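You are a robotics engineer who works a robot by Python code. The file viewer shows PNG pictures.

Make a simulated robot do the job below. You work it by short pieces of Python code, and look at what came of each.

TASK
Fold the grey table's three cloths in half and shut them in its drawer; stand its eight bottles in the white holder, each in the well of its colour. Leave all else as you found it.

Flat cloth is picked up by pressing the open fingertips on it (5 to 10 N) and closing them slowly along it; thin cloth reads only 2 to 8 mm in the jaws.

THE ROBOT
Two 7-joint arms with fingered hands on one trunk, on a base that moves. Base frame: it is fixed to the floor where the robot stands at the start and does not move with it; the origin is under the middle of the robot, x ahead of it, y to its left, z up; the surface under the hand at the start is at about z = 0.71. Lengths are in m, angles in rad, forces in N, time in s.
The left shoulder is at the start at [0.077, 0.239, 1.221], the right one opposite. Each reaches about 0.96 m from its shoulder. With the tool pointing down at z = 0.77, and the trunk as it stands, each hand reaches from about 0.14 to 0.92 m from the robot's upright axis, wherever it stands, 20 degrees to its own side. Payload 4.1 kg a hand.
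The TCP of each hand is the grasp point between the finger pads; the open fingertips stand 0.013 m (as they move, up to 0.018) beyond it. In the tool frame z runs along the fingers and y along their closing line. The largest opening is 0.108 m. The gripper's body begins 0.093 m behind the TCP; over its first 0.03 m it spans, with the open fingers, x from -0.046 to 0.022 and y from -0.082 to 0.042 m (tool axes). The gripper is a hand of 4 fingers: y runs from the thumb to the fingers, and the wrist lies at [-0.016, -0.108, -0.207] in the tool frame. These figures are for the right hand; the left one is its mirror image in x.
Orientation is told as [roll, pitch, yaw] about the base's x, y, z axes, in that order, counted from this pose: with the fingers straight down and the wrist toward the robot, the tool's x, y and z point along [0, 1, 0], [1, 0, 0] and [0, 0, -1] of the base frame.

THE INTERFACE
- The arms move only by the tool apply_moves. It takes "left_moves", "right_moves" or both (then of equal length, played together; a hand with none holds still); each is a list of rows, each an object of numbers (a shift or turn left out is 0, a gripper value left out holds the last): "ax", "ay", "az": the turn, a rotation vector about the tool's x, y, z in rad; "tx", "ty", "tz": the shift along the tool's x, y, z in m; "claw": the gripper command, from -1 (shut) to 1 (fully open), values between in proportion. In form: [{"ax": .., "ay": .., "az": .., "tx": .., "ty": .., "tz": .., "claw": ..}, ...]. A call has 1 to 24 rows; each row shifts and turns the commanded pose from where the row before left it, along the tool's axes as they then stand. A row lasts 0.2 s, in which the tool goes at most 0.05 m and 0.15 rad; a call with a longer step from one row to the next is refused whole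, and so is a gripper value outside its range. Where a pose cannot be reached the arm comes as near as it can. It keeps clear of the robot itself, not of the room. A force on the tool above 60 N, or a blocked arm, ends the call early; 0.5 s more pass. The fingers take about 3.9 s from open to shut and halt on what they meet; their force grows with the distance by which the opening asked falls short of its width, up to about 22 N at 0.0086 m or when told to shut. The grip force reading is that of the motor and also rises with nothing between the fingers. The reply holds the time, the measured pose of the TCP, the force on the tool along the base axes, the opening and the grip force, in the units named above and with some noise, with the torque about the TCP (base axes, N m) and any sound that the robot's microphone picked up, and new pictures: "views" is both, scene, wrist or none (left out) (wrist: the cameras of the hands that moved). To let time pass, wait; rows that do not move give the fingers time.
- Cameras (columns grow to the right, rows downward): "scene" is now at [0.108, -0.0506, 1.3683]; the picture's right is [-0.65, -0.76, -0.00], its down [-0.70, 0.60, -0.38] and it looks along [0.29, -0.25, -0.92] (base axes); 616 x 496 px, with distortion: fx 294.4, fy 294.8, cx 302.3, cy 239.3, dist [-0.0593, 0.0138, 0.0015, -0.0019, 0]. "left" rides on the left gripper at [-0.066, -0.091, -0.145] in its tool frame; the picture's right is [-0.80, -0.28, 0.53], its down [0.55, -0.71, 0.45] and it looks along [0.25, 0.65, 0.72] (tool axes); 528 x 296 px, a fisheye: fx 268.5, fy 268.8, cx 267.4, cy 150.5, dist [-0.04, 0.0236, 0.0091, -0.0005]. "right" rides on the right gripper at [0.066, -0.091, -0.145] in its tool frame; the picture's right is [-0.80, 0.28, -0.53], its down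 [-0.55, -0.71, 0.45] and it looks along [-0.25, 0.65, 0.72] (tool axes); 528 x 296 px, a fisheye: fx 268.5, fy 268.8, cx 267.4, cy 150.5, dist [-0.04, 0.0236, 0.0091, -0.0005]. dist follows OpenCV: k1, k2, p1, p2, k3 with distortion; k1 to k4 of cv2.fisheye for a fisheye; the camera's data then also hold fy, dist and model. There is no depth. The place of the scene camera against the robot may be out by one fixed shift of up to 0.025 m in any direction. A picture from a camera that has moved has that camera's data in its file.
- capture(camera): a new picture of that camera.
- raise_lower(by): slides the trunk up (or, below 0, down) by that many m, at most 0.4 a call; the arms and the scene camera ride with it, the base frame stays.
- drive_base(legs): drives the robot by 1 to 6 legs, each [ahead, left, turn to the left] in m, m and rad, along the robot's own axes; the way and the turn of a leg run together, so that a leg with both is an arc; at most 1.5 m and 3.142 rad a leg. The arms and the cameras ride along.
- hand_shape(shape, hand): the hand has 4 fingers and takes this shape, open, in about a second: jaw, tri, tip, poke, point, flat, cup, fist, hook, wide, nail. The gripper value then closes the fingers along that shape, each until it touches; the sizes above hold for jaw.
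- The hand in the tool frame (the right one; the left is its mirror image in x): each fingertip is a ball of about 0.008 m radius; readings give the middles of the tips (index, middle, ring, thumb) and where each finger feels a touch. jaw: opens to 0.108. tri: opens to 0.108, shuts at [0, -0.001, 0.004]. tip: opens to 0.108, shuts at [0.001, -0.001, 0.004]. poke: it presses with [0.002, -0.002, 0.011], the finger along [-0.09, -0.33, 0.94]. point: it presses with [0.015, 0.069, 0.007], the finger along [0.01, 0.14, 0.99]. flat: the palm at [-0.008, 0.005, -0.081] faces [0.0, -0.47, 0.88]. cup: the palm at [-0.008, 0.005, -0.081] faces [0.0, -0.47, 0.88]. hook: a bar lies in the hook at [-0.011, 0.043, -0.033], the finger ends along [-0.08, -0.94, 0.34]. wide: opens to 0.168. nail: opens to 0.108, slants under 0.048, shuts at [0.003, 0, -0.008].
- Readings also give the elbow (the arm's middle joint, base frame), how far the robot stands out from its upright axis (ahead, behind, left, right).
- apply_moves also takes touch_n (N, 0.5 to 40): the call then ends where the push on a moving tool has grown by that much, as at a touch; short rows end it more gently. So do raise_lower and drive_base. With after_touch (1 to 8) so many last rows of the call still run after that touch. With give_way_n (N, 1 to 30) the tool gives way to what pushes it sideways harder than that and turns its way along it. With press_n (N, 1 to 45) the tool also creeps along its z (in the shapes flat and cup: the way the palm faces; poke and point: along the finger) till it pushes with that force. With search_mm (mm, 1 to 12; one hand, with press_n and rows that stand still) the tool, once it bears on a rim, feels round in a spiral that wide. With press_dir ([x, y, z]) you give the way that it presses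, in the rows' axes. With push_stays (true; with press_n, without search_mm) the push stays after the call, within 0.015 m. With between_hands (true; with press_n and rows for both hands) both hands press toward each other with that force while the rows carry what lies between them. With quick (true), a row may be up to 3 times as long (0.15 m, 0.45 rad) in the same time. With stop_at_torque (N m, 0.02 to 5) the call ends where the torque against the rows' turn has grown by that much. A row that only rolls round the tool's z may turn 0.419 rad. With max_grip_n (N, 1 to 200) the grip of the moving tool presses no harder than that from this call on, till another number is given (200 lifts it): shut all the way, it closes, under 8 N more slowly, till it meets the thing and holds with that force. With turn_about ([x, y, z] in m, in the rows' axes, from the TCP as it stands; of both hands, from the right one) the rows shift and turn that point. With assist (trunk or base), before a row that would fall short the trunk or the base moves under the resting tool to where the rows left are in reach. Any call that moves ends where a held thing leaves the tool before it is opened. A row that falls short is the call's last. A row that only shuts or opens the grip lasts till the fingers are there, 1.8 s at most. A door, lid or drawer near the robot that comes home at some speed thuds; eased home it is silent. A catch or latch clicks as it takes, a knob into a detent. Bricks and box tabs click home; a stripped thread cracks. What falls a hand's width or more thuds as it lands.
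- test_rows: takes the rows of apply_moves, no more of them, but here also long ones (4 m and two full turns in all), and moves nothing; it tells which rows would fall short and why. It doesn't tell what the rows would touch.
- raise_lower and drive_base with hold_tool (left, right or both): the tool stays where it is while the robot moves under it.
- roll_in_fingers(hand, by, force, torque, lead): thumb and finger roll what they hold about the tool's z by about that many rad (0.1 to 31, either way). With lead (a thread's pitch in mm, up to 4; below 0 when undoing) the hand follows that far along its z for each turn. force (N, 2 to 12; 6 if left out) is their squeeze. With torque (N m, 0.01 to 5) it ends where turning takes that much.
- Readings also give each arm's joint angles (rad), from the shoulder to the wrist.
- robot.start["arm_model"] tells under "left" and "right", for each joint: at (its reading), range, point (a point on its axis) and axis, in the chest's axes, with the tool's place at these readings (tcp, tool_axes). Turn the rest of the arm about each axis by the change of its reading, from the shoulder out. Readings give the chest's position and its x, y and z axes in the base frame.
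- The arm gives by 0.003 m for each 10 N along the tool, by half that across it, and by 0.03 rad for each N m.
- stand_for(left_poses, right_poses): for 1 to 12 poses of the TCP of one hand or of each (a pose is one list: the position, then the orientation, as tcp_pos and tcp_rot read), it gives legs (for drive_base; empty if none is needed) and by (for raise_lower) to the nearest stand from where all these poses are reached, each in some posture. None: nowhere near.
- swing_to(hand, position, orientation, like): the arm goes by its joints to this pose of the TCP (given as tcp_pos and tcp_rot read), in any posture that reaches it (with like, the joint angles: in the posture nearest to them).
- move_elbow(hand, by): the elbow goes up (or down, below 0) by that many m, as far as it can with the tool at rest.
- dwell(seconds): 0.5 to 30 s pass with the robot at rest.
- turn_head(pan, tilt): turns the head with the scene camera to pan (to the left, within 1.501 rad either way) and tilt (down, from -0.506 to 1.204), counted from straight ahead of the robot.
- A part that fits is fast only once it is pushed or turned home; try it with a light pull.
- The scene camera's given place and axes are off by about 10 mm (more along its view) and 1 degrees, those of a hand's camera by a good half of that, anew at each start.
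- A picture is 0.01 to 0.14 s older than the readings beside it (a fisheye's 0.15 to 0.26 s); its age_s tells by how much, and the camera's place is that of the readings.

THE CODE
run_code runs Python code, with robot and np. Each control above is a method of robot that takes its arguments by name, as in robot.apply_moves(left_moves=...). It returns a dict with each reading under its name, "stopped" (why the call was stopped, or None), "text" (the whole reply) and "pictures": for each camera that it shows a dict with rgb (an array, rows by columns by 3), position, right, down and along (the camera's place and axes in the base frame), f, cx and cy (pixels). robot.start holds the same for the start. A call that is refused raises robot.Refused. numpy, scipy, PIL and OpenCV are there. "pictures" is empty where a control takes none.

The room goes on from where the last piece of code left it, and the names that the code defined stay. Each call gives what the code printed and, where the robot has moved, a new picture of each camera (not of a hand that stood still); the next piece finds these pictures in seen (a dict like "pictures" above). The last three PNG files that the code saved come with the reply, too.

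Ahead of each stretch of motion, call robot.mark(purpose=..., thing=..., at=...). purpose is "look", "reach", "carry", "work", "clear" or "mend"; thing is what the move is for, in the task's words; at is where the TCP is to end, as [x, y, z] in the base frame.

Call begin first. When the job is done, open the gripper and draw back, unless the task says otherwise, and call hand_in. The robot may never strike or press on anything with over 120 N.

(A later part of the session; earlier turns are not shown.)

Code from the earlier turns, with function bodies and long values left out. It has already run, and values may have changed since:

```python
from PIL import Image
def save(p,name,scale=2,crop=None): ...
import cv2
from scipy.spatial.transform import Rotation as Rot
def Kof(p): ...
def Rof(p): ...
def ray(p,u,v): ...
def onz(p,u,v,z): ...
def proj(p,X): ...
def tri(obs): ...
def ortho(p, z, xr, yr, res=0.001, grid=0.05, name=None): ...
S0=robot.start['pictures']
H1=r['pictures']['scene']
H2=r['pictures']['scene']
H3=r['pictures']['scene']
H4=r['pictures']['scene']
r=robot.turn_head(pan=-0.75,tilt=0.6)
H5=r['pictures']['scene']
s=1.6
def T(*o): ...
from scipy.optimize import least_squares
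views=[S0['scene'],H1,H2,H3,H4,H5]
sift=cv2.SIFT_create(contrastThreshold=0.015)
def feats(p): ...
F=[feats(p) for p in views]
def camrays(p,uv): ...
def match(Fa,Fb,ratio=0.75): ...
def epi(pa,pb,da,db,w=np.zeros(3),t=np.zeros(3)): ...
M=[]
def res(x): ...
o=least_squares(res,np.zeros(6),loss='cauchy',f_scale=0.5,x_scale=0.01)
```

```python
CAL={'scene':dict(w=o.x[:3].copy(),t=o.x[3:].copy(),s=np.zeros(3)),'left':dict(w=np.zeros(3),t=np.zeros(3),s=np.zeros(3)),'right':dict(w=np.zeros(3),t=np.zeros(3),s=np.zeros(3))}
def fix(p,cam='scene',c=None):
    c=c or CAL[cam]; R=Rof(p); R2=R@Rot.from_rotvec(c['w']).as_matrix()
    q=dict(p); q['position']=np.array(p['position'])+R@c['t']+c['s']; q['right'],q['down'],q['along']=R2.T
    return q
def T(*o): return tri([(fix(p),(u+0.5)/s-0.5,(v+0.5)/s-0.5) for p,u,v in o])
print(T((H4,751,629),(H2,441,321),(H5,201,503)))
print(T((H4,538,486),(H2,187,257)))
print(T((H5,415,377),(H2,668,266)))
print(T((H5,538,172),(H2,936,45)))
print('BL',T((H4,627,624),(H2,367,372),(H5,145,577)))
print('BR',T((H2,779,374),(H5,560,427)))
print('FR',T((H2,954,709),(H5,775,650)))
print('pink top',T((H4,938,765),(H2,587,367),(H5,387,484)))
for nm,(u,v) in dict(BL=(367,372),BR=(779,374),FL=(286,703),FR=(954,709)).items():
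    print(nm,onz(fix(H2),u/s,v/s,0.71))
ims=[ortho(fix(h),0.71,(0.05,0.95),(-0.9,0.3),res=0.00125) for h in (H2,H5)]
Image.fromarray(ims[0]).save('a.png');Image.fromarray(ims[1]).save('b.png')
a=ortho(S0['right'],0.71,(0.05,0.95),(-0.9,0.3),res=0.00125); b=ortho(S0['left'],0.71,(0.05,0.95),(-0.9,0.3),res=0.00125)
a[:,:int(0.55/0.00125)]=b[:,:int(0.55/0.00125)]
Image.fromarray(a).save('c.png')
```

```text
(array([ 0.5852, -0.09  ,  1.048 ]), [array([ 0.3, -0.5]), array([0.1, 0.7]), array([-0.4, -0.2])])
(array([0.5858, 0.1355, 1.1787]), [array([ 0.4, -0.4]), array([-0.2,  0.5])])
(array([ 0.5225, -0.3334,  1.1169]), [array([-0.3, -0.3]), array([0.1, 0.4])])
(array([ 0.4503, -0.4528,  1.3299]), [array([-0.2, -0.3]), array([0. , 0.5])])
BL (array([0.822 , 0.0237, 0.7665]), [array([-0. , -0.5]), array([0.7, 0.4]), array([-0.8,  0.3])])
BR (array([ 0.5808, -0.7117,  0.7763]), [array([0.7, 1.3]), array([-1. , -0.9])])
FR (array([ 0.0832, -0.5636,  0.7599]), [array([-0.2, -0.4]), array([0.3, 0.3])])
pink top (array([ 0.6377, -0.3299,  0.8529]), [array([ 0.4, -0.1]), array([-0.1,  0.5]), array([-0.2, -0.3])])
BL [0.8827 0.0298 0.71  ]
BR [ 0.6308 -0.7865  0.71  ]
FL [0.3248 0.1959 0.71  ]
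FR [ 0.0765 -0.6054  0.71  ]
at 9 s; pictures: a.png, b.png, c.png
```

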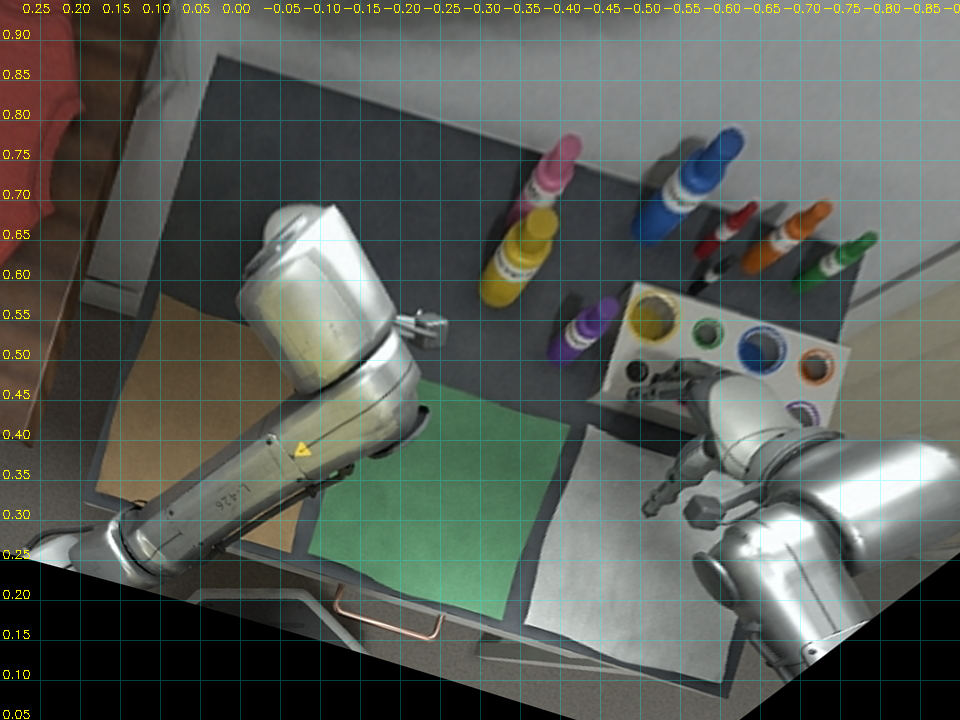

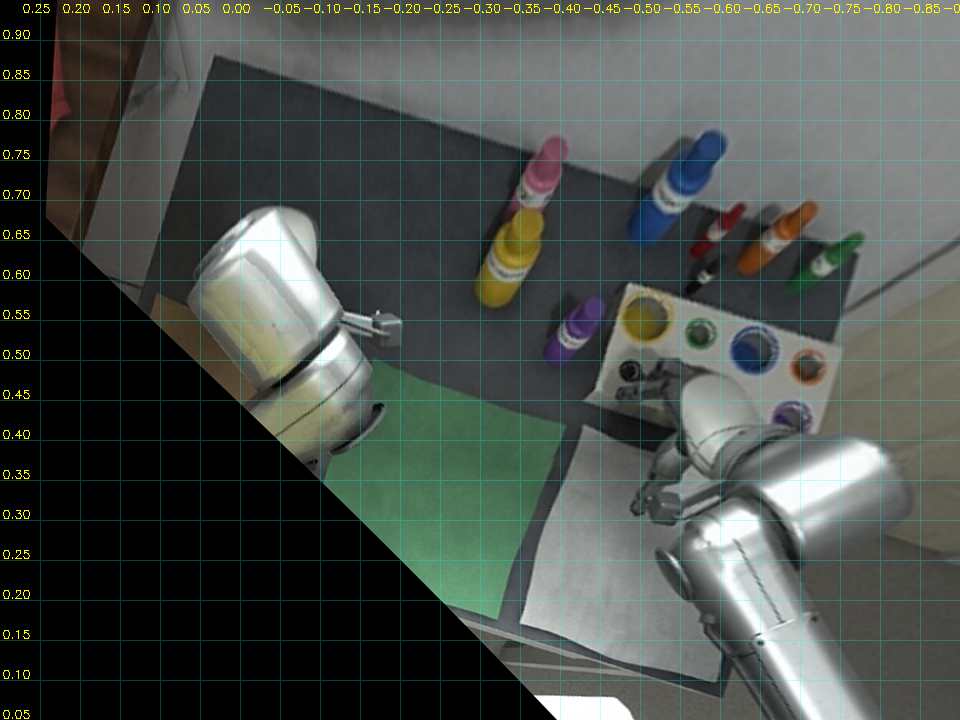

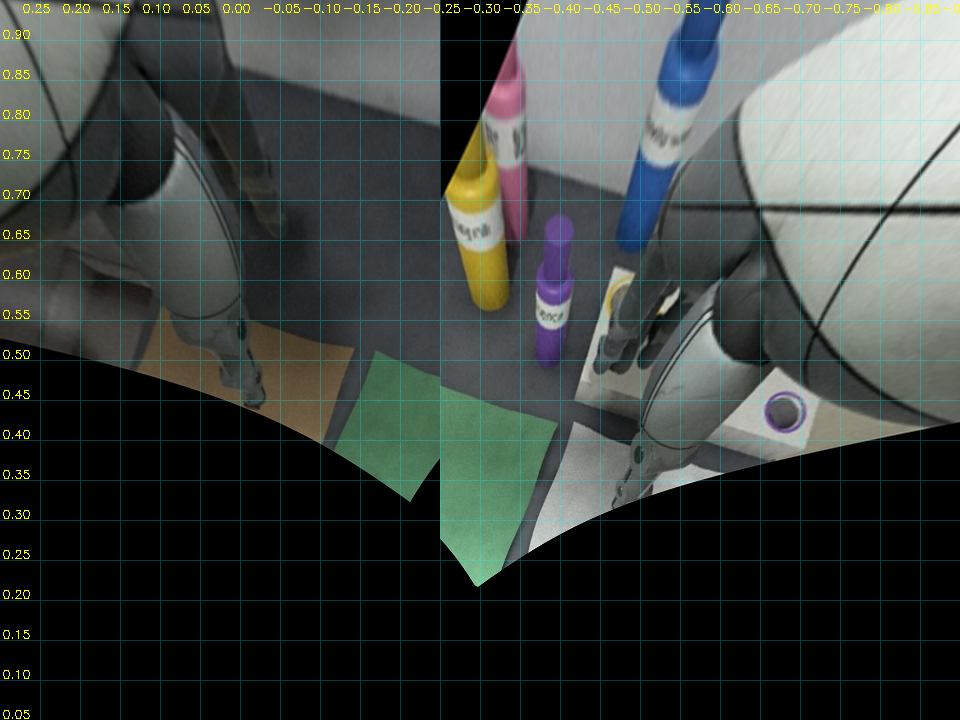

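```python
R0=np.array([[0,1,0],[1,0,0],[0,0,-1.]]).T
def Rtool(rpy): return Rot.from_euler('xyz',rpy).as_matrix()@R0
def rpy_of(R): return Rot.from_matrix(R@R0.T).as_euler('xyz')
def tips(r,h): return np.array(r[h+'_tcp_pos'])+np.array(r[h+'_fingertips'])@Rtool(r[h+'_tcp_rot']).T
def zoom(p,c,half=30,scale=8,pts=None,gain=1.0,ticks=10):
    if np.isscalar(half): half=(half,half)
    x0,y0=int(round(c[0]))-half[0],int(round(c[1]))-half[1]
    im=Image.fromarray(np.clip(np.asarray(p['rgb']).astype(float)*gain,0,255).astype(np.uint8)).crop((x0,y0,x0+2*half[0],y0+2*half[1])).resize((2*half[0]*scale,2*half[1]*scale),Image.BICUBIC)
    a=np.array(im)
    f=lambda u,v:(int(round((u-x0+0.5)*scale)),int(round((v-y0+0.5)*scale)))
    for u in range((x0//ticks+1)*ticks,x0+2*half[0],ticks):
        X=f(u,0)[0]; cv2.line(a,(X,0),(X,8),(255,255,0),1); cv2.putText(a,str(u),(X-12,20),0,0.38,(255,255,0),1)
    for v in range((y0//ticks+1)*ticks,y0+2*half[1],ticks):
        Y=f(0,v)[1]; cv2.line(a,(0,Y),(8,Y),(255,255,0),1); cv2.putText(a,str(v),(10,Y+4),0,0.38,(255,255,0),1)
    if pts is not None:
        for u,v in pts:
            if abs(u)<5000 and abs(v)<5000: cv2.drawMarker(a,f(u,v),(255,0,0),cv2.MARKER_CROSS,9,1)
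    return a
tr=tips(robot.start,'right'); tl=tips(robot.start,'left')
row=[]
for h in (S0['scene'],H2,H5):
    uv=proj(fix(h),tr); row.append(zoom(h,uv[[0,3]].mean(0),(30,35),7,uv,1.4)); print(uv)
Image.fromarray(np.hstack(row)).save('a.png')
uv=proj(S0['right'],tr); a=zoom(S0['right'],(280,205),(70,95),4,uv,1.4); print(uv)
uv=proj(S0['left'],tl); b=zoom(S0['left'],(270,205),(70,95),4,uv,2); print(uv)
Image.fromarray(np.hstack([a,b])).save('b.png')
for nm,h,u,v,z in [('room corner L',H3,130,318,0),('chest corner floor',H3,172,452,0.05),('chest top',H3,25,290,0.85),('cab foot',H3,258,412,0),('stool foot',H1,842,350,0),('box',H1,797,385,0.1),('door corner',H5,800,462,0),('brown tbl',H2,237,658,0.74),('cab corner',H3,657,265,0.8)]:
    print(nm,onz(fix(h),u/s,v/s,z))
```

```text
[[328.4713 142.1888]
 [333.3615 137.8811]
 [338.7889 132.8519]
 [369.1943 168.7218]]
[[434.1405 300.5835]
 [440.3633 298.1013]
 [447.4867 295.3141]
 [471.4023 345.0482]]
[[325.0627 344.7161]
 [329.5568 339.825 ]
 [334.4483 334.5197]
 [368.9417 372.1402]]
[[279.0529 138.0345]
 [296.8741 149.6564]
 [316.29   158.9385]
 [247.9795 291.3944]]
[[255.0481 139.4287]
 [237.1077 152.0272]
 [217.7996 159.5367]
 [284.1535 294.0394]]
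room corner L [-1.2676  1.7639  0.    ]
chest corner floor [-0.8682  1.0015  0.05  ]
chest top [-0.6841  0.8598  0.85  ]
cab foot [-0.6233  1.1591  0.    ]
stool foot [-1.2486 -1.4444  0.    ]
box [-0.9252 -1.1634  0.1   ]
door corner [ 0.2154 -1.9945  0.    ]
brown tbl [0.3848 0.247  0.74  ]
cab corner [0.5049 0.7824 0.8   ]
at 9 s; pictures: a.png, b.png
```

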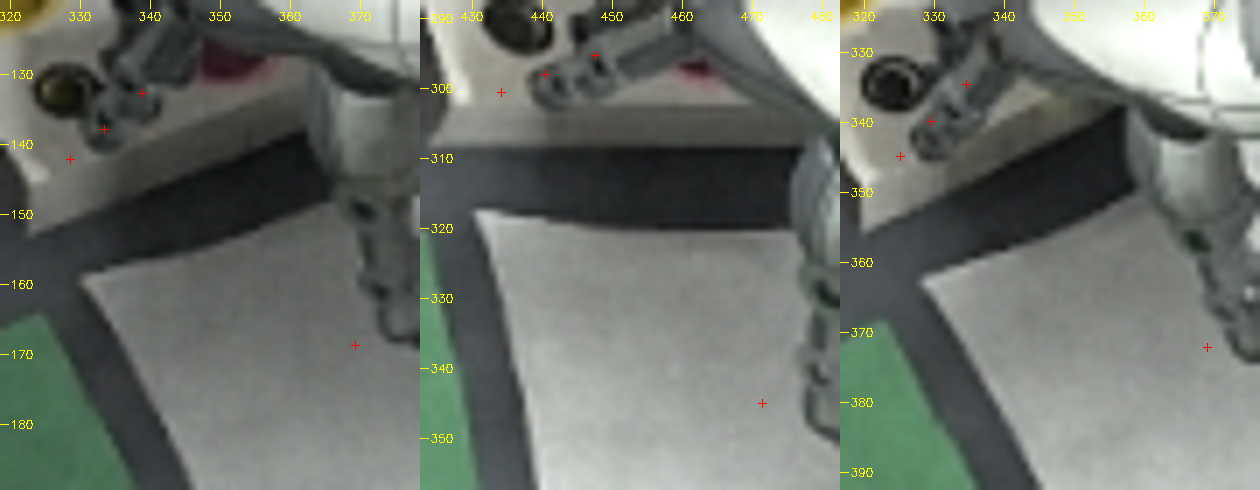

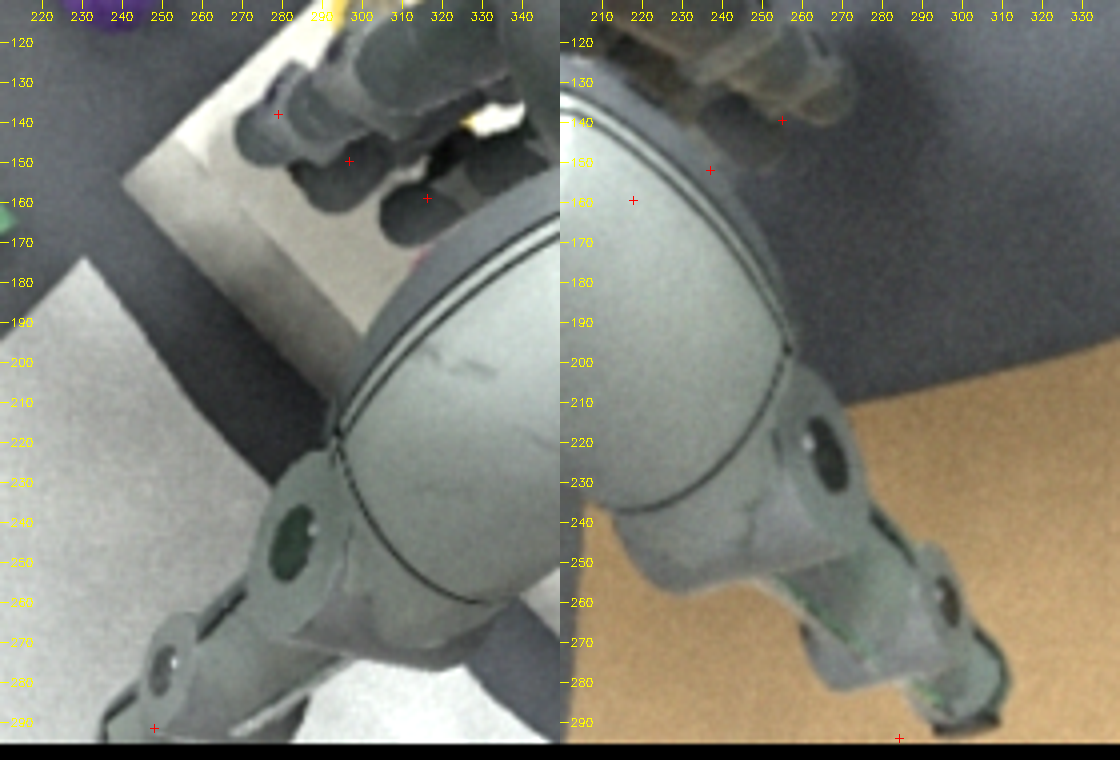

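```python
a=zoom(H2,(475,270),(62,62),5,None,1.3); b=zoom(H5,(335,318),(62,62),5,None,1.3)
Image.fromarray(np.hstack([a,b])).save('a.png')
a=zoom(S0['right'],(240,90),(160,90),4,None,1.3)
Image.fromarray(a).save('b.png')
a=zoom(S0['left'],(440,100),(88,100),4,None,1.6); b=zoom(S0['scene'],(295,115),(66,66),6,None,1.4)
Image.fromarray(np.hstack([a[:792],b])).save('c.png')
```

```text
at 9 s; pictures: a.png, b.png, c.png
```

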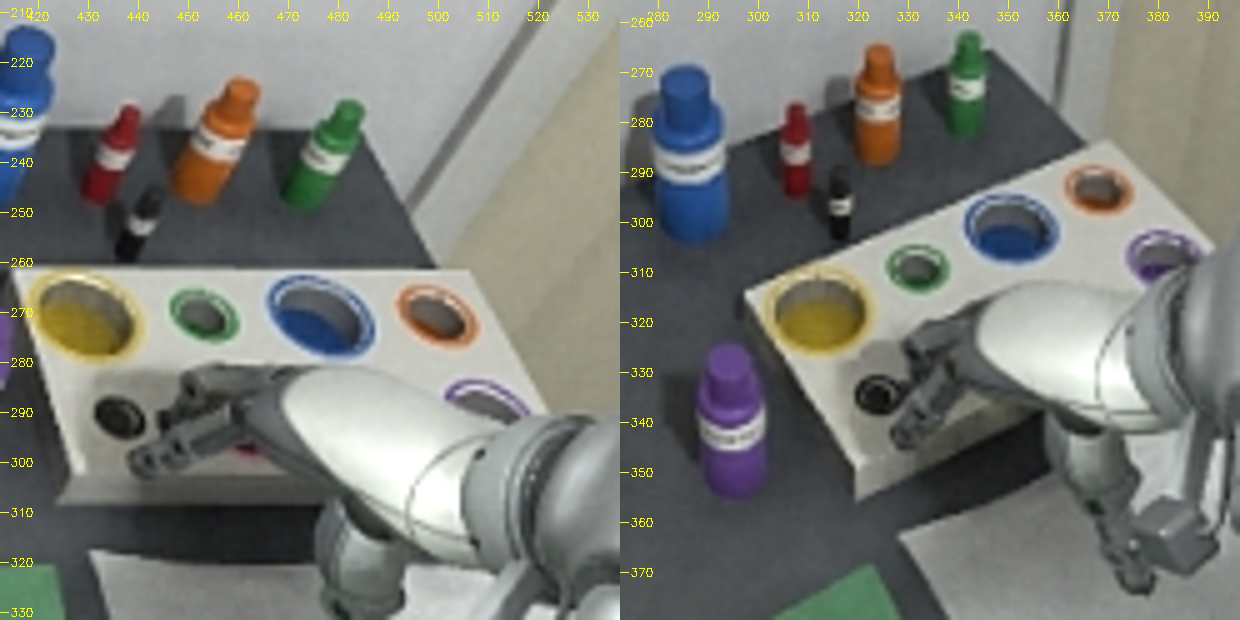

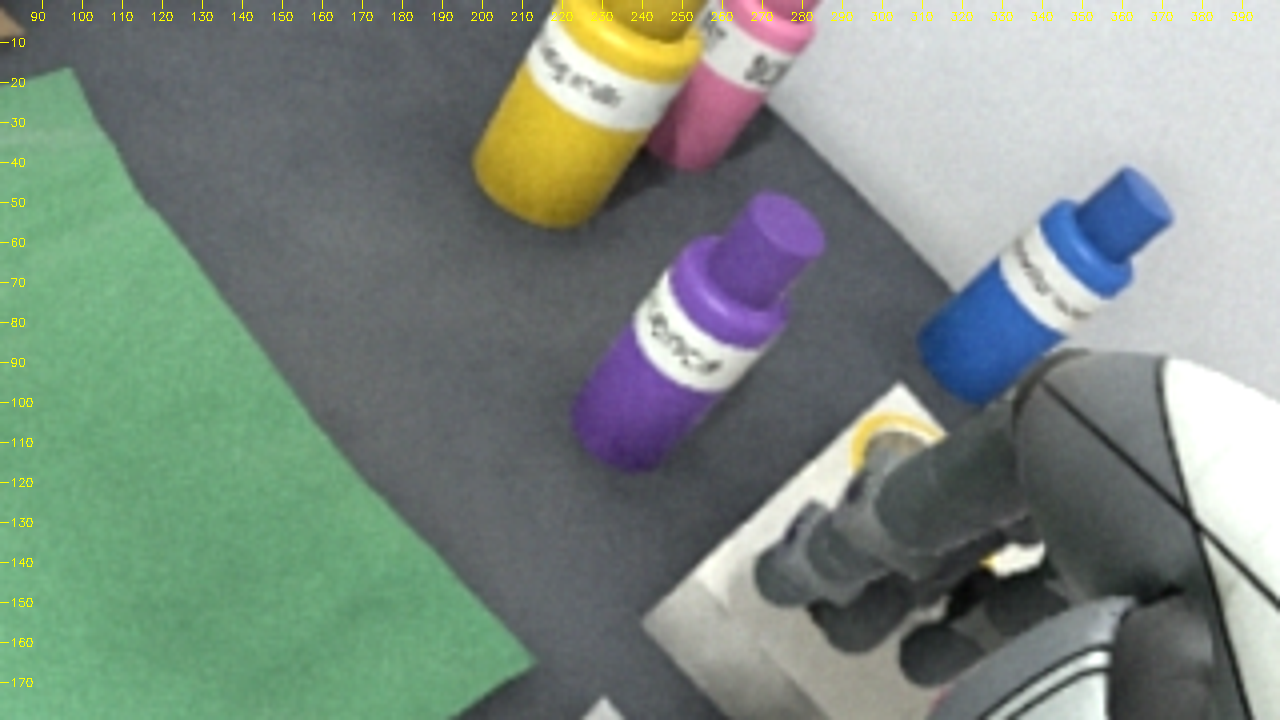

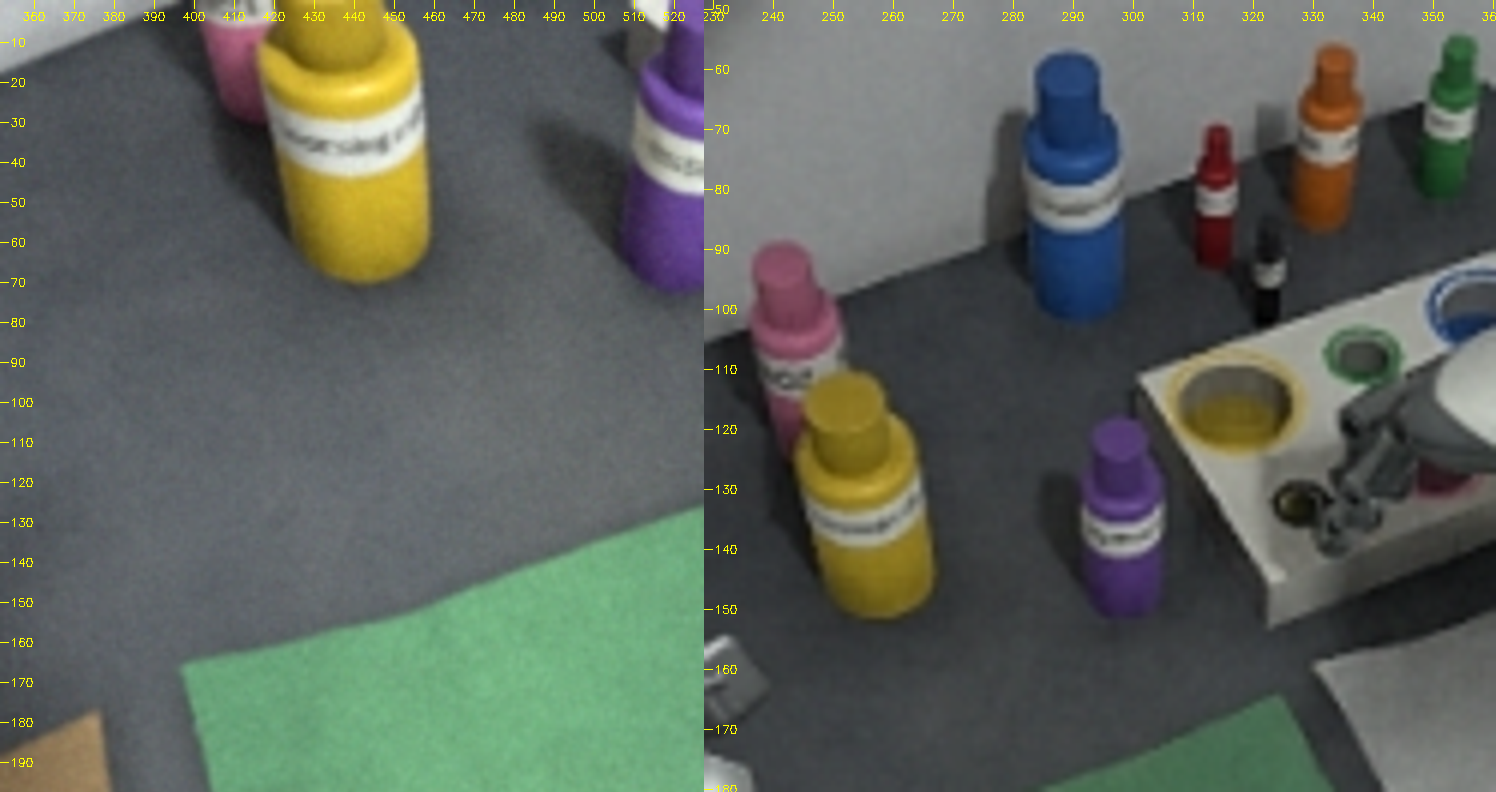

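```python
PIC={'S0':(S0['scene'],'scene'),'H2':(H2,'scene'),'H5':(H5,'scene'),'R0':(S0['right'],'right'),'L0':(S0['left'],'left')}
OBS={'gFR':{'S0':(324.8,164.0),'H2':(423.5,320.5),'H5':(322.5,368.3),'R0':(214.0,165.0)},
'wFL':{'S0':(329.8,158.7),'H2':(430.1,317.1),'H5':(327.9,362.9),'R0':(230.5,173.8)},
'hNLb':{'S0':(322.8,153.2),'H2':(423.9,308.5),'H5':(320.1,355.3),'R0':(240,155)},
'hFLt':{'S0':(300.8,110.8),'H2':(414.9,261.3),'H5':(297.1,313.7),'R0':(304.5,95)},
'purT':{'S0':(297.7,121.5),'H5':(294.3,327.7),'R0':(276.3,56.0)},
'bluT':{'S0':(289,60.2),'H2':(418.5,215.9),'H5':(285.3,271.5),'R0':(366.5,48.8)},
'gFL':{'R0':(97.3,16.3),'L0':(396.5,165.8)},'bFR':{'R0':(85.5,8.3),'L0':(376.5,177)},
}
ZP={'gFR':0.002,'wFL':0.002,'hNLb':0,'gFL':0.002,'bFR':0.002}
KN=[('S0',tr[0],(333.3,137.7),1),('H2',tr[0],(441.7,299.7),1),('H5',tr[0],(329.9,342.1),1),('H5',tr[3],(375.7,370.9),1),('S0',tr[3],(376.2,165.5),1),
('R0',tr[0],(276.5,142.3),1.5),('R0',tr[1],(293.5,153.5),1.5),('R0',tr[2],(312.5,162.5),1.5),('L0',tl[0],(264.5,132),2),('L0',tl[1],(247,144),2)]
names=list(OBS)
def unpack(x):
    return {'scene':dict(w=x[0:3],t=x[3:6],s=x[6:9]),'right':dict(w=x[9:12],t=x[12:15],s=np.zeros(3)),'left':dict(w=x[15:18],t=x[18:21],s=np.zeros(3))},x[21],x[22:].reshape(-1,3)
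def res(x):
    C,zt,P=unpack(x); out=[]
    FP={k:fix(p,c,C[c]) for k,(p,c) in PIC.items()}
    for n,X in zip(names,P):
        for k,uv in OBS[n].items(): out.append((proj(FP[k],X)[0]-uv)/0.6)
        if n in ZP: out.append([(X[2]-zt-ZP[n])/0.001])
    for k,X,uv,sg in KN: out.append((proj(FP[k],X)[0]-uv)/sg)
    out+= [epi(views[i],views[j],da,db,x[:3],x[3:6])/0.5 for i,j,da,db in M]
    out+=[x[3:6]/[0.007,0.007,0.015],x[6:9]/0.012,x[9:12]/0.01,x[12:15]/[0.004,0.004,0.007],x[15:18]/0.01,x[18:21]/[0.004,0.004,0.007],[(zt-0.71)/0.004]]
    return np.concatenate(out)
P0=np.array([tri([(fix(*PIC[k]),*uv) for k,uv in OBS[n].items()])[0] for n in names])
x0=np.r_[CAL['scene']['w'],CAL['scene']['t'],np.zeros(15),0.71,P0.ravel()]
ob=least_squares(res,x0,loss='soft_l1',x_scale=0.01)
C,zt,P=unpack(ob.x); sd=np.sqrt(np.diag(np.linalg.inv(ob.jac.T@ob.jac)))
print(C,zt,sd[:22]); print(dict(zip(names,P))); print(np.round(ob.fun[:80],1))
CAL={k:{a:b.copy() for a,b in v.items()} for k,v in C.items()}
for nm,(u,v) in dict(BL=(367,372),BR=(779,374),FL=(286,703),FR=(954,709)).items():
    print(nm,onz(fix(H2),u/s,v/s,zt))
print('BL',T((H4,627,624),(H2,367,372),(H5,145,577)))
print('FR',T((H2,954,709),(H5,775,650)))
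LAMP=[T((H4,538,486),(H2,187,257))[0],T((H4,751,629),(H2,441,321),(H5,201,503))[0],T((H5,415,377),(H2,668,266))[0],T((H5,538,172),(H2,936,45))[0]]
print(LAMP)
```

```text
{'scene': {'w': array([-0.0154,  0.0078,  0.0306]), 't': array([-0.0027,  0.0006,  0.0068]), 's': array([ 0.0083,  0.0065, -0.0152])}, 'right': {'w': array([ 0.0004, -0.0019,  0.003 ]), 't': array([ 0.0025, -0.0031, -0.0036]), 's': array([0., 0., 0.])}, 'left': {'w': array([-0.0076, -0.0041,  0.0009]), 't': array([-0.0064,  0.0049, -0.0054]), 's': array([0., 0., 0.])}} 0.7099433658805164 [0.0006 0.0006 0.0003 0.0004 0.0006 0.0021 0.004  0.005  0.0082 0.0085 0.0066 0.0061 0.0018 0.0021 0.0027 0.0129 0.0108 0.0092 0.0028 0.0032 0.0065 0.0028]
{'gFR': array([ 0.4245, -0.3966,  0.7118]), 'wFL': array([ 0.4263, -0.4163,  0.7121]), 'hNLb': array([ 0.4547, -0.4173,  0.7101]), 'hFLt': array([ 0.5812, -0.4556,  0.7392]), 'purT': array([ 0.5143, -0.3854,  0.8009]), 'bluT': array([ 0.6682, -0.4943,  0.824 ]), 'gFL': array([ 0.5081, -0.1605,  0.712 ]), 'bFR': array([ 0.51  , -0.1347,  0.7118])}
[-0.  -0.   0.2 -0.2  0.6 -0.8 -0.4 -0.1 -0.2 -0.1  1.   0.   0.8 -0.6 -1.   0.2  0.   0.1 -0.6 -0.2  0.6 -0.3 -0.6  0.4 -0.   0.4  0.2  0.2  0.2  0.2 -0.3
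 -0.3  0.2  0.   0.   0.2 -0.  -0.2  0.1  0.   0.  -0.   0.1  0.5 -0.1 -0.  -0.3 -0.3 -0.1 -0.3  0.2 -0.1 -0.3  0.1  0.5 -0.4  0.2  0.5 -0.2  0.4  0.5  0.2
  0.9 -0.1  0.8 -0.5 -0.1 -0.3 -0.1 -0.1 -0.1  0.3 -0.1  0.5 -0.1 -0.2 -0.1 -0.3  0.1 -1.9]
BL [0.8761 0.0341 0.7099]
BR [ 0.6315 -0.7594  0.7099]
FL [0.3334 0.1953 0.7099]
FR [ 0.0926 -0.5848  0.7099]
BL (array([0.8647, 0.0318, 0.7197]), [array([-0. , -0.5]), array([0.7, 0.3]), array([-0.8,  0.3])])
FR (array([ 0.0933, -0.5852,  0.7095]), [array([-0.2, -0.3]), array([0.2, 0.2])])
[array([0.621 , 0.1486, 1.149 ]), array([ 0.6198, -0.088 ,  1.0121]), array([ 0.5555, -0.3444,  1.0831]), array([ 0.482 , -0.4735,  1.3066])]
at 9 s; pictures: none, as the robot has not moved
```

```python
TH=-0.2994; TO=np.array([0.213,-0.1948,0.]); RT=Rot.from_euler('z',TH).as_matrix(); ZT=0.71
def t2b(p): return TO+np.asarray(p,float)@RT.T
def b2t(p): return (np.asarray(p,float)-TO)@RT
ST=dict(r)
def leg_to(X,Y,dth=0):
    x,y,h=ST['robot x, y, heading']; g=t2b([X,Y,0])[:2]; th=TH+dth-h
    d=Rot.from_euler('z',-h).as_matrix()[:2,:2]@(g-[x,y])
    V=np.eye(2) if abs(th)<1e-4 else np.array([[np.sin(th),-(1-np.cos(th))],[1-np.cos(th),np.sin(th)]])/th
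    v=np.linalg.solve(V,d); return [float(v[0]),float(v[1]),float(th)]
def fixp(p,cam,head=None):
    c=dict(CAL[cam])
    if cam=='scene':
        h=ST['robot x, y, heading'][2] if head is None else head
        c['s']=Rot.from_euler('z',h).apply(c['s'])
    q=fix(p,cam,c)
    # express in table frame
    q['position']=b2t(q['position'])
    for k in('right','down','along'): q[k]=np.asarray(q[k])@RT
    q['raw']=p; q['cam']=cam; q['head']=ST['robot x, y, heading'][2] if head is None else head
    return q
def upd(r):
    for k,v in r.items():
        if k!='pictures': ST[k]=v
    return r
def pose(h): return b2t(ST[h+'_tcp_pos']), RT.T@Rtool(ST[h+'_tcp_rot'])
def show(hs=('left','right')):
    print('t',ST['t'],'stopped:',ST['stopped'],'| base',np.round(b2t([*ST['robot x, y, heading'][:2],0])[:2],4),round(ST['robot x, y, heading'][2]-TH,4),'chest z',ST['chest position'][2])
    for h in hs:
        p,R=pose(h); print(' ',h,p,'rpy',np.round(rpy_of(R),3),'F',np.round(np.array(ST[h+'_ft_force'])@RT,1),'w',ST[h+'_gripper_width'],'g',ST[h+'_finger_force'],'elb',np.round(b2t(ST[h+'_elbow']),3),'q',ST[h+'_joint angles'])
    for l in ST['text'].split('\n'):
        if any(w in l.lower() for w in('sound','touch','stop','short','heard','click','thud')): print('  >',l)
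robot.mark(purpose="reach",thing="drawer of the grey table",at=list(t2b([-0.08,-0.3,0.79])))
L=leg_to(-0.56,0.0); print(L)
r=upd(robot.drive_base(legs=[L])); show()
r=upd(robot.turn_head(pan=0.0,tilt=0.85)); A1=fixp(r['pictures']['scene'],'scene'); save(A1,'a.png',2)
print(r['text'])
```

```text
[-0.31465915642151354, -0.07625762136281275, -0.3004]
t 12.0 stopped: None | base [-0.5615 -0.001 ] 0.0004 chest z 1.2197
  left [-0.0773 -0.0654  0.8385] rpy [0.002 0.    0.002] F [ 1.7 -0.6 -2.3] w 0.1076 g 0.1 elb [-0.35   0.184  0.865] q [0.337, -0.059, -0.946, 1.923, -0.332, -1.801, 0.935]
  right [-0.1918 -0.4313  0.7903] rpy [ 0.005  0.002 -0.001] F [ 0.5 -0.3  0.2] w 0.1079 g 0.0 elb [-0.628 -0.536  1.017] q [-0.525, 0.935, -0.117, 2.349, 0.367, -0.967, 0.641]
t: 13.5
left_tcp_pos: [0.1206, -0.2343, 0.8381]
left_tcp_rot: [0.002, 0.002, -0.297]
left_ft_force: [0.3, -1.2, -2.1]
left_moment: [0.26, -0.08, 0.05]
left_gripper_width: 0.1076
left_finger_force: 0.1
left_shape: jaw
left_fingertips: [[-0.0088, 0.0606, 0.0039], [0.0105, 0.0613, 0.0044], [0.0279, 0.0626, -0.0005], [0.0079, -0.0613, 0.0017]]
left_joint angles: [0.337, -0.059, -0.944, 1.923, -0.33, -1.801, 0.935]
left_elbow: [-0.067, 0.084, 0.865]
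right_tcp_pos: [-0.0967, -0.5502, 0.79]
right_tcp_rot: [0.005, 0.003, -0.3]
right_ft_force: [-0.2, -1.0, 0.4]
right_moment: [0.38, -0.04, 0.16]
right_gripper_width: 0.1079
right_finger_force: 0.1
right_shape: jaw
right_fingertips: [[0.0087, 0.0604, 0.0038], [-0.0104, 0.0624, 0.0046], [-0.0282, 0.0618, -0.0006], [-0.007, -0.0612, 0.0022]]
right_joint angles: [-0.524, 0.935, -0.117, 2.347, 0.367, -0.967, 0.641]
right_elbow: [-0.545, -0.522, 1.017]
trunk travel left (down, up): [-0.727, 0.213]
robot x, y, heading: [-0.3238, -0.0303, -0.297]
stands out: [0.56, 0.29, 0.3, 0.62]
chest position: [-0.3205, -0.0324, 1.2197]
chest axes: [[0.9561, -0.2931, -0.0017], [0.2931, 0.9561, 0.002], [0.001, -0.0024, 1.0]]
head pan, tilt: [-0.002, 0.852]
at 14 s; pictures: scene, right, left, a.png
```

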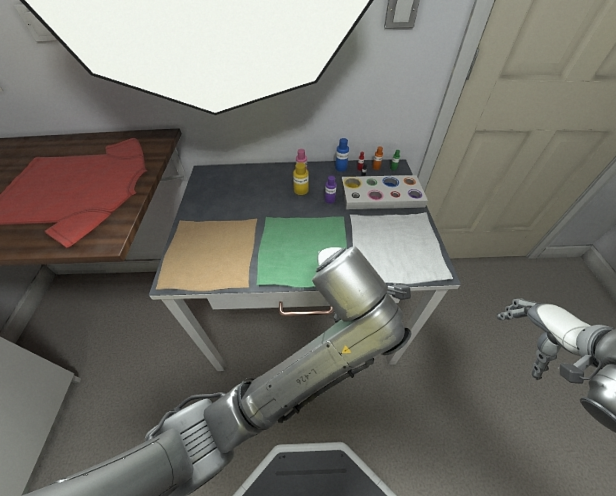

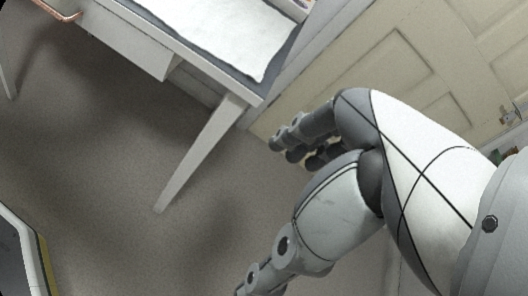

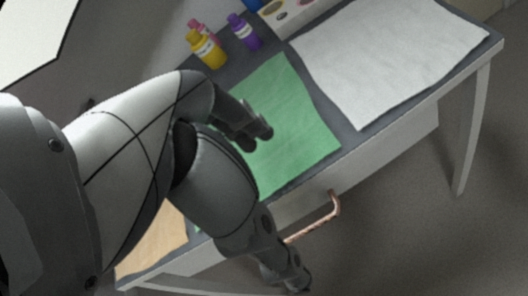

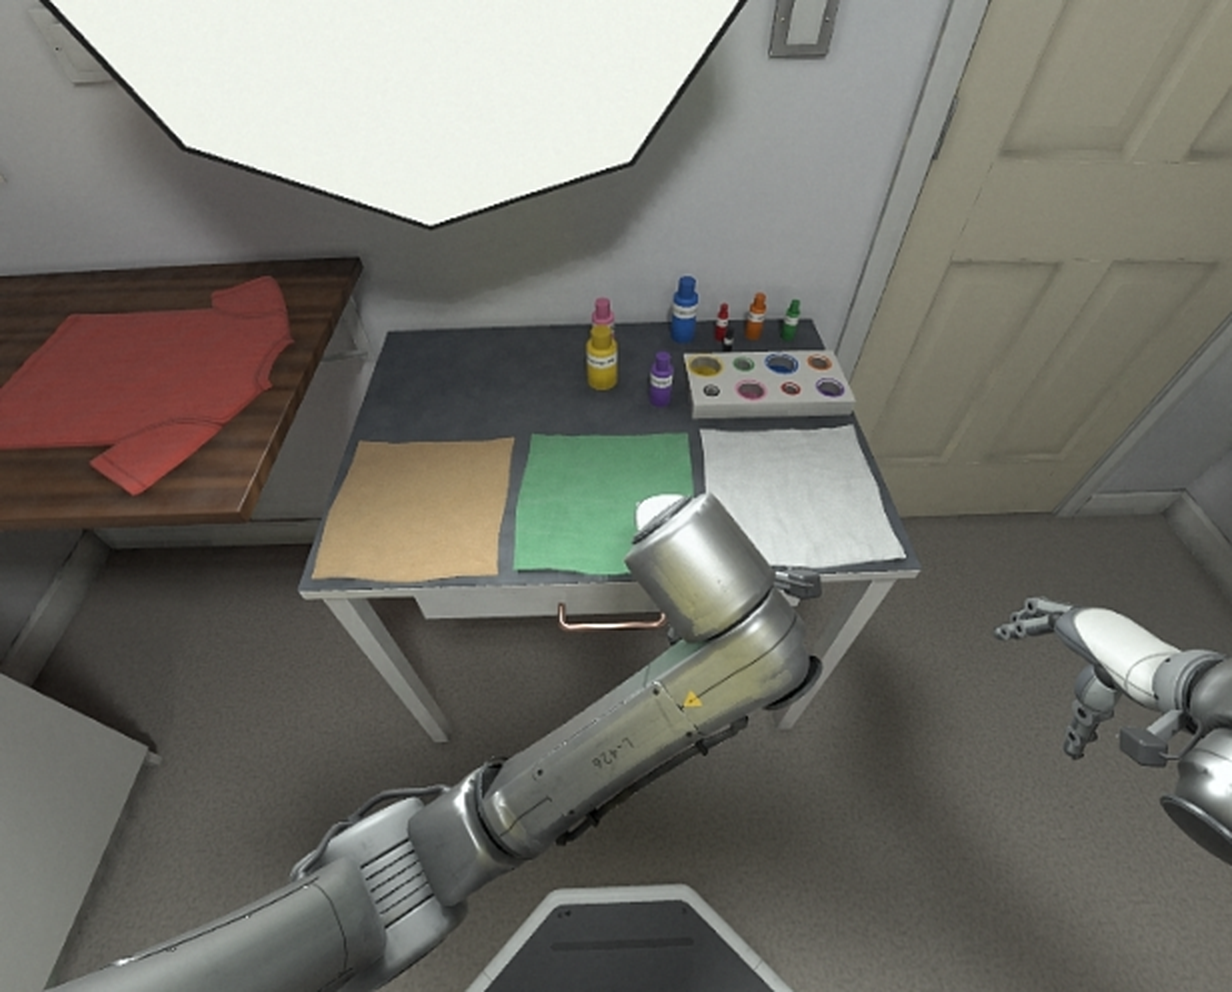

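```python
R1=fixp(seen['right'],'right'); L1=fixp(seen['left'],'left'); H2t=fixp(H2,'scene',0.001)
ortho(A1,0.712,(-0.15,0.62),(-0.5,0.5),res=0.0009,name='a.png')
a=zoom(A1,(290,300),(100,25),6,None,1.3); b=zoom(H2t,(380,460),(100,25),6,None,1.3)
Image.fromarray(np.vstack([a,b])).save('b.png')
a=zoom(R1,(110,50),(110,50),5,None,1.5); b=zoom(L1,(360,175),(110,80),5,None,1.5)
Image.fromarray(np.vstack([a,b])).save('c.png')
```

```text
at 14 s; pictures: a.png, b.png, c.png
```

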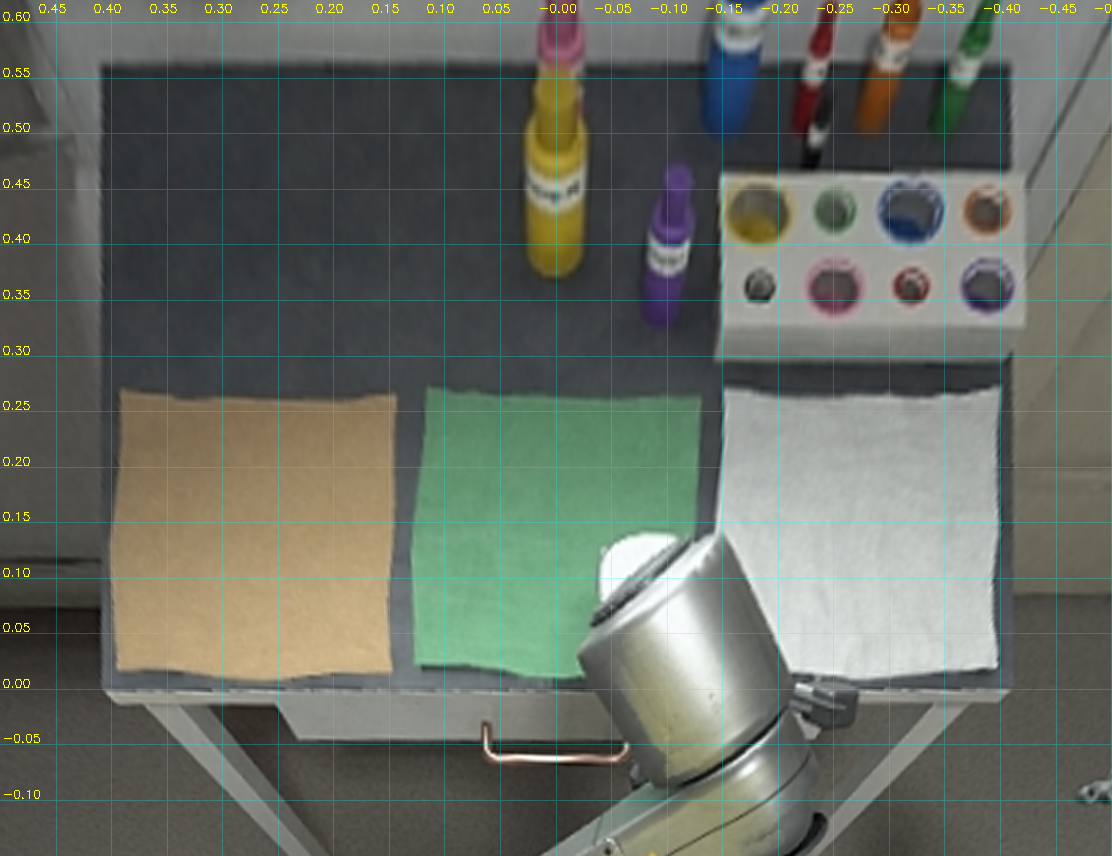

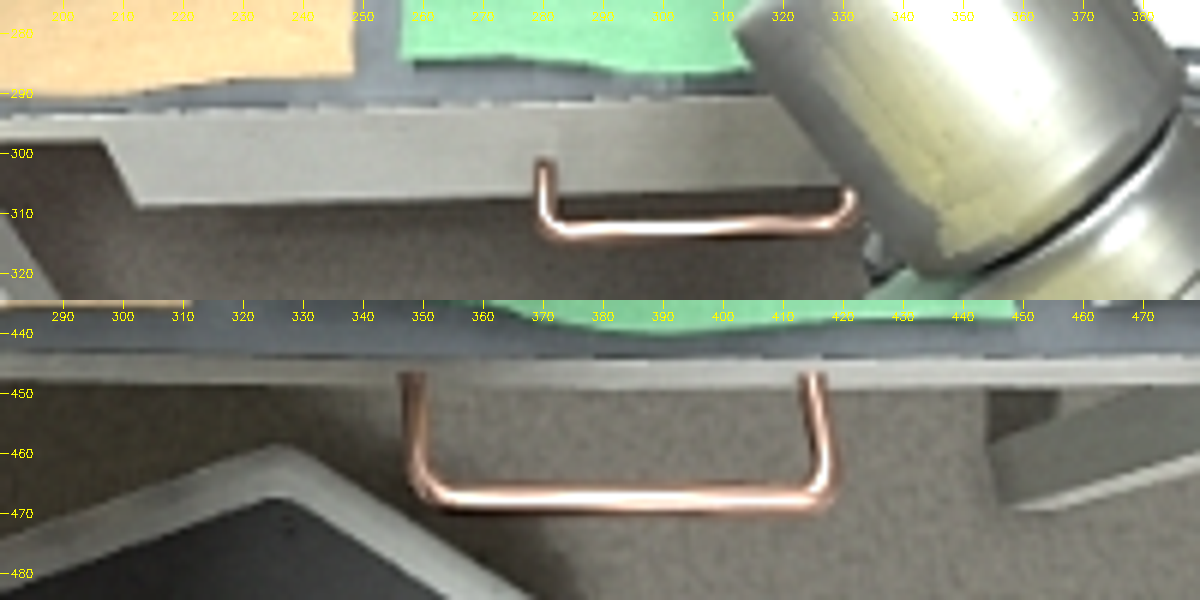

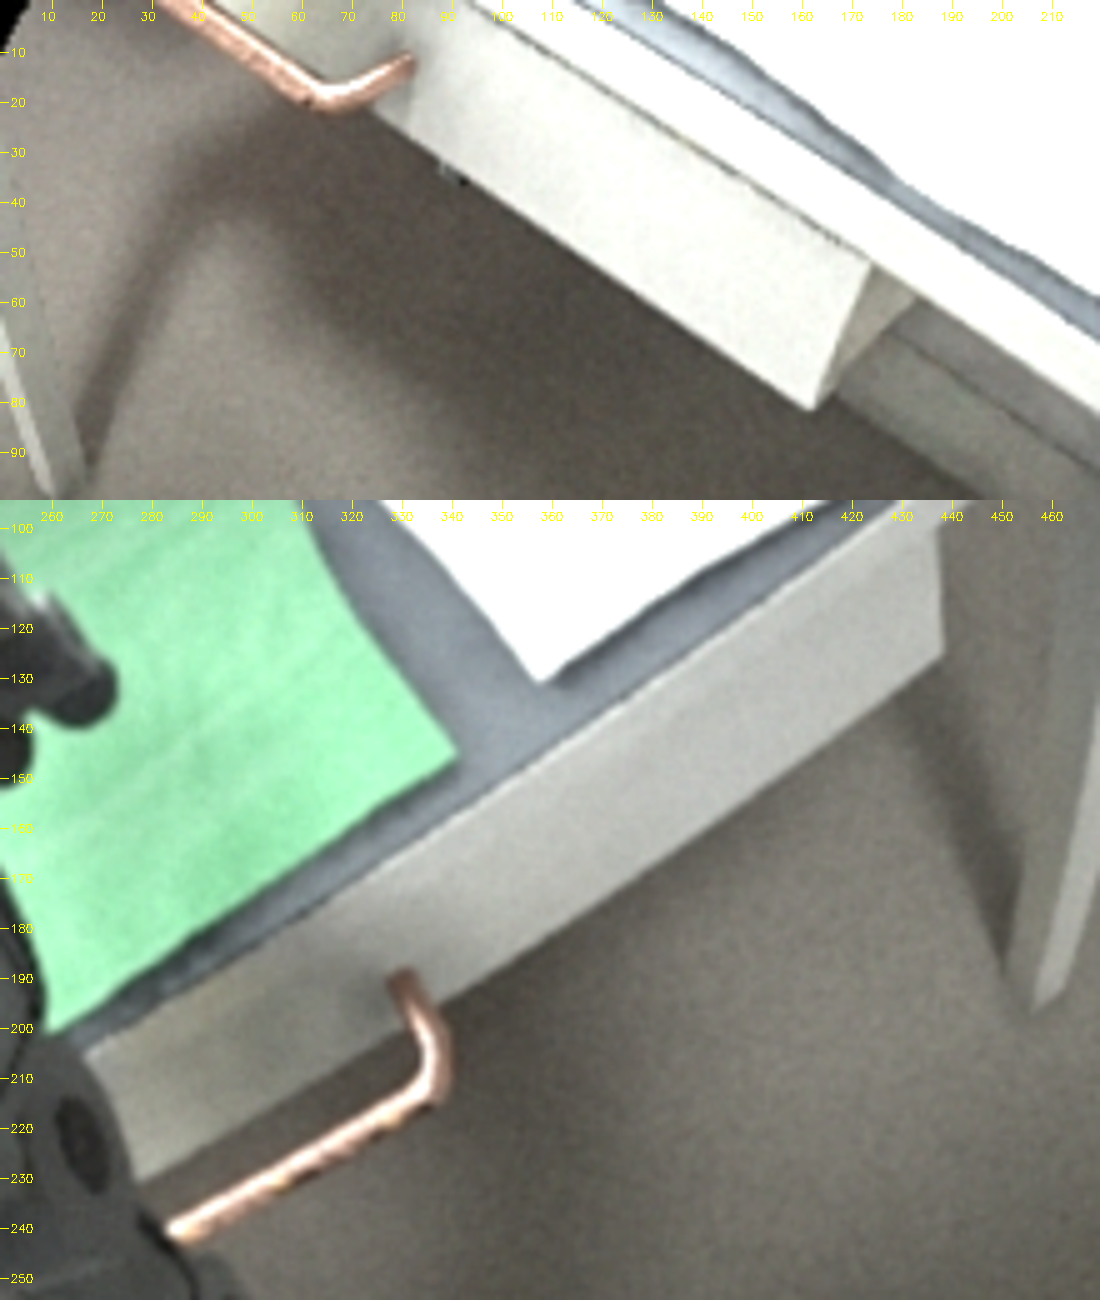

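```python
print('handle right root',tri([(H2t,414.8,447),(R1,81.5,12),(L1,329.8,190)]))
print('handle right corner',tri([(H2t,416.5,467),(R1,65,20),(L1,337.5,212),(A1,331,311.2)]))
print('handle left root',tri([(H2t,348,447.5),(A1,280.3,302)]))
print('handle left corner',tri([(H2t,350,467.3),(A1,280.7,312.8)]))
print('drawer bottom right',tri([(R1,162,81.5),(L1,438.3,125)]))
def onx(p,u,v,x):
    d=ray(p,u,v); o=np.array(p['position']); return o+d*(x-o[0])/d[0]
print('drawer BL',onx(A1,212,309,0.0),'top L',onx(A1,206.5,298,0.0), onx(R1,174,52,0.0), onx(R1,162,81.5,0.0))
AM=robot.start['arm_model']
def fk(h,q,all_=False):
    m=AM[h]; Rm=np.eye(3); t=np.zeros(3); pts=[];axs=[]
    for i in range(7):
        p=np.array(m['point'][i]);a=np.array(m['axis'][i]);a=a/np.linalg.norm(a)
        pts.append(Rm@p+t);axs.append(Rm@a)
        Ri=Rot.from_rotvec(a*(q[i]-m['at'][i])).as_matrix()
        t=t+Rm@(p-Ri@p);Rm=Rm@Ri
    P=Rm@np.array(m['tcp'])+t; Rr=Rm@np.array(m['tool_axes']).T
    return (P,Rr,np.array(pts),np.array(axs)) if all_ else (P,Rr)
def chest(): return b2t(ST['chest position']), RT.T@np.array(ST['chest axes']).T
for h in('left','right'):
    c,Rc=chest(); P,Rr=fk(h,ST[h+'_joint angles']); print(c+Rc@P,pose(h)[0], rpy_of(Rc@Rr))
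def ik(h,p,R,q0,ch=None,it=60):
    c,Rc=ch if ch is not None else chest()
    pt=Rc.T@(np.array(p)-c); Rt=Rc.T@R; q=np.array(q0,float); rg=np.array(AM[h]['range'])
    for k in range(it):
        P,Rr,pts,axs=fk(h,q,True)
        e=np.r_[pt-P,0.3*Rot.from_matrix(Rt@Rr.T).as_rotvec()]
        if np.linalg.norm(e)<2e-4: break
        J=np.vstack([np.cross(axs,P-pts).T,0.3*axs.T])
        w=np.ones(7)
        for _ in range(2):
            Jw=J*w; dq=w*(Jw.T@np.linalg.solve(Jw@Jw.T+1e-4*np.eye(6),e))
            w=np.where(((q>=rg[:,1]-0.03)&(dq>0))|((q<=rg[:,0]+0.03)&(dq<0)),0,w)
        dq*=min(1,0.3/max(abs(dq).max(),1e-9)); q=np.clip(q+dq,rg[:,0]+0.03,rg[:,1]-0.03)
    return q,np.linalg.norm(e),c+Rc@pts[3]
print([np.round(b2t(l),3) for l in LAMP])
```

```text
handle right root (array([ 0.0042, -0.0692,  0.6453]), [array([-0.,  0.]), array([-0.5,  0.2]), array([-0.1, -0.6])])
handle right corner (array([-0.0308, -0.0664,  0.6461]), [array([0.7, 0.2]), array([-0.2, -0. ]), array([ 0.3, -1.8]), array([-0.9,  0.7])])
handle left root (array([0.0036, 0.0699, 0.6452]), [array([ 0.7, -0.4]), array([-0.5,  0.3])])
handle left corner (array([-0.0307,  0.0682,  0.6484]), [array([ 0.9, -0.5]), array([-0.7,  0.3])])
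drawer bottom right (array([ 0.0069, -0.2661,  0.6125]), [array([-0.1,  0.1]), array([-0. , -0.2])])
drawer BL [0.     0.2628 0.6243] top L [0.     0.2615 0.6871] [ 0.     -0.269   0.6866] [ 0.     -0.2686  0.6206]
[-0.0779 -0.0631  0.8395] [-0.0766 -0.065   0.8381] [-0.0014 -0.0004  0.0023]
[-0.1922 -0.4297  0.7918] [-0.1911 -0.4309  0.79  ] [ 0.003   0.001  -0.0032]
[array([0.289, 0.449, 1.149]), array([0.357, 0.222, 1.012]), array([ 0.371, -0.042,  1.083]), array([ 0.339, -0.187,  1.307])]
at 14 s; pictures: none, as the robot has not moved
```

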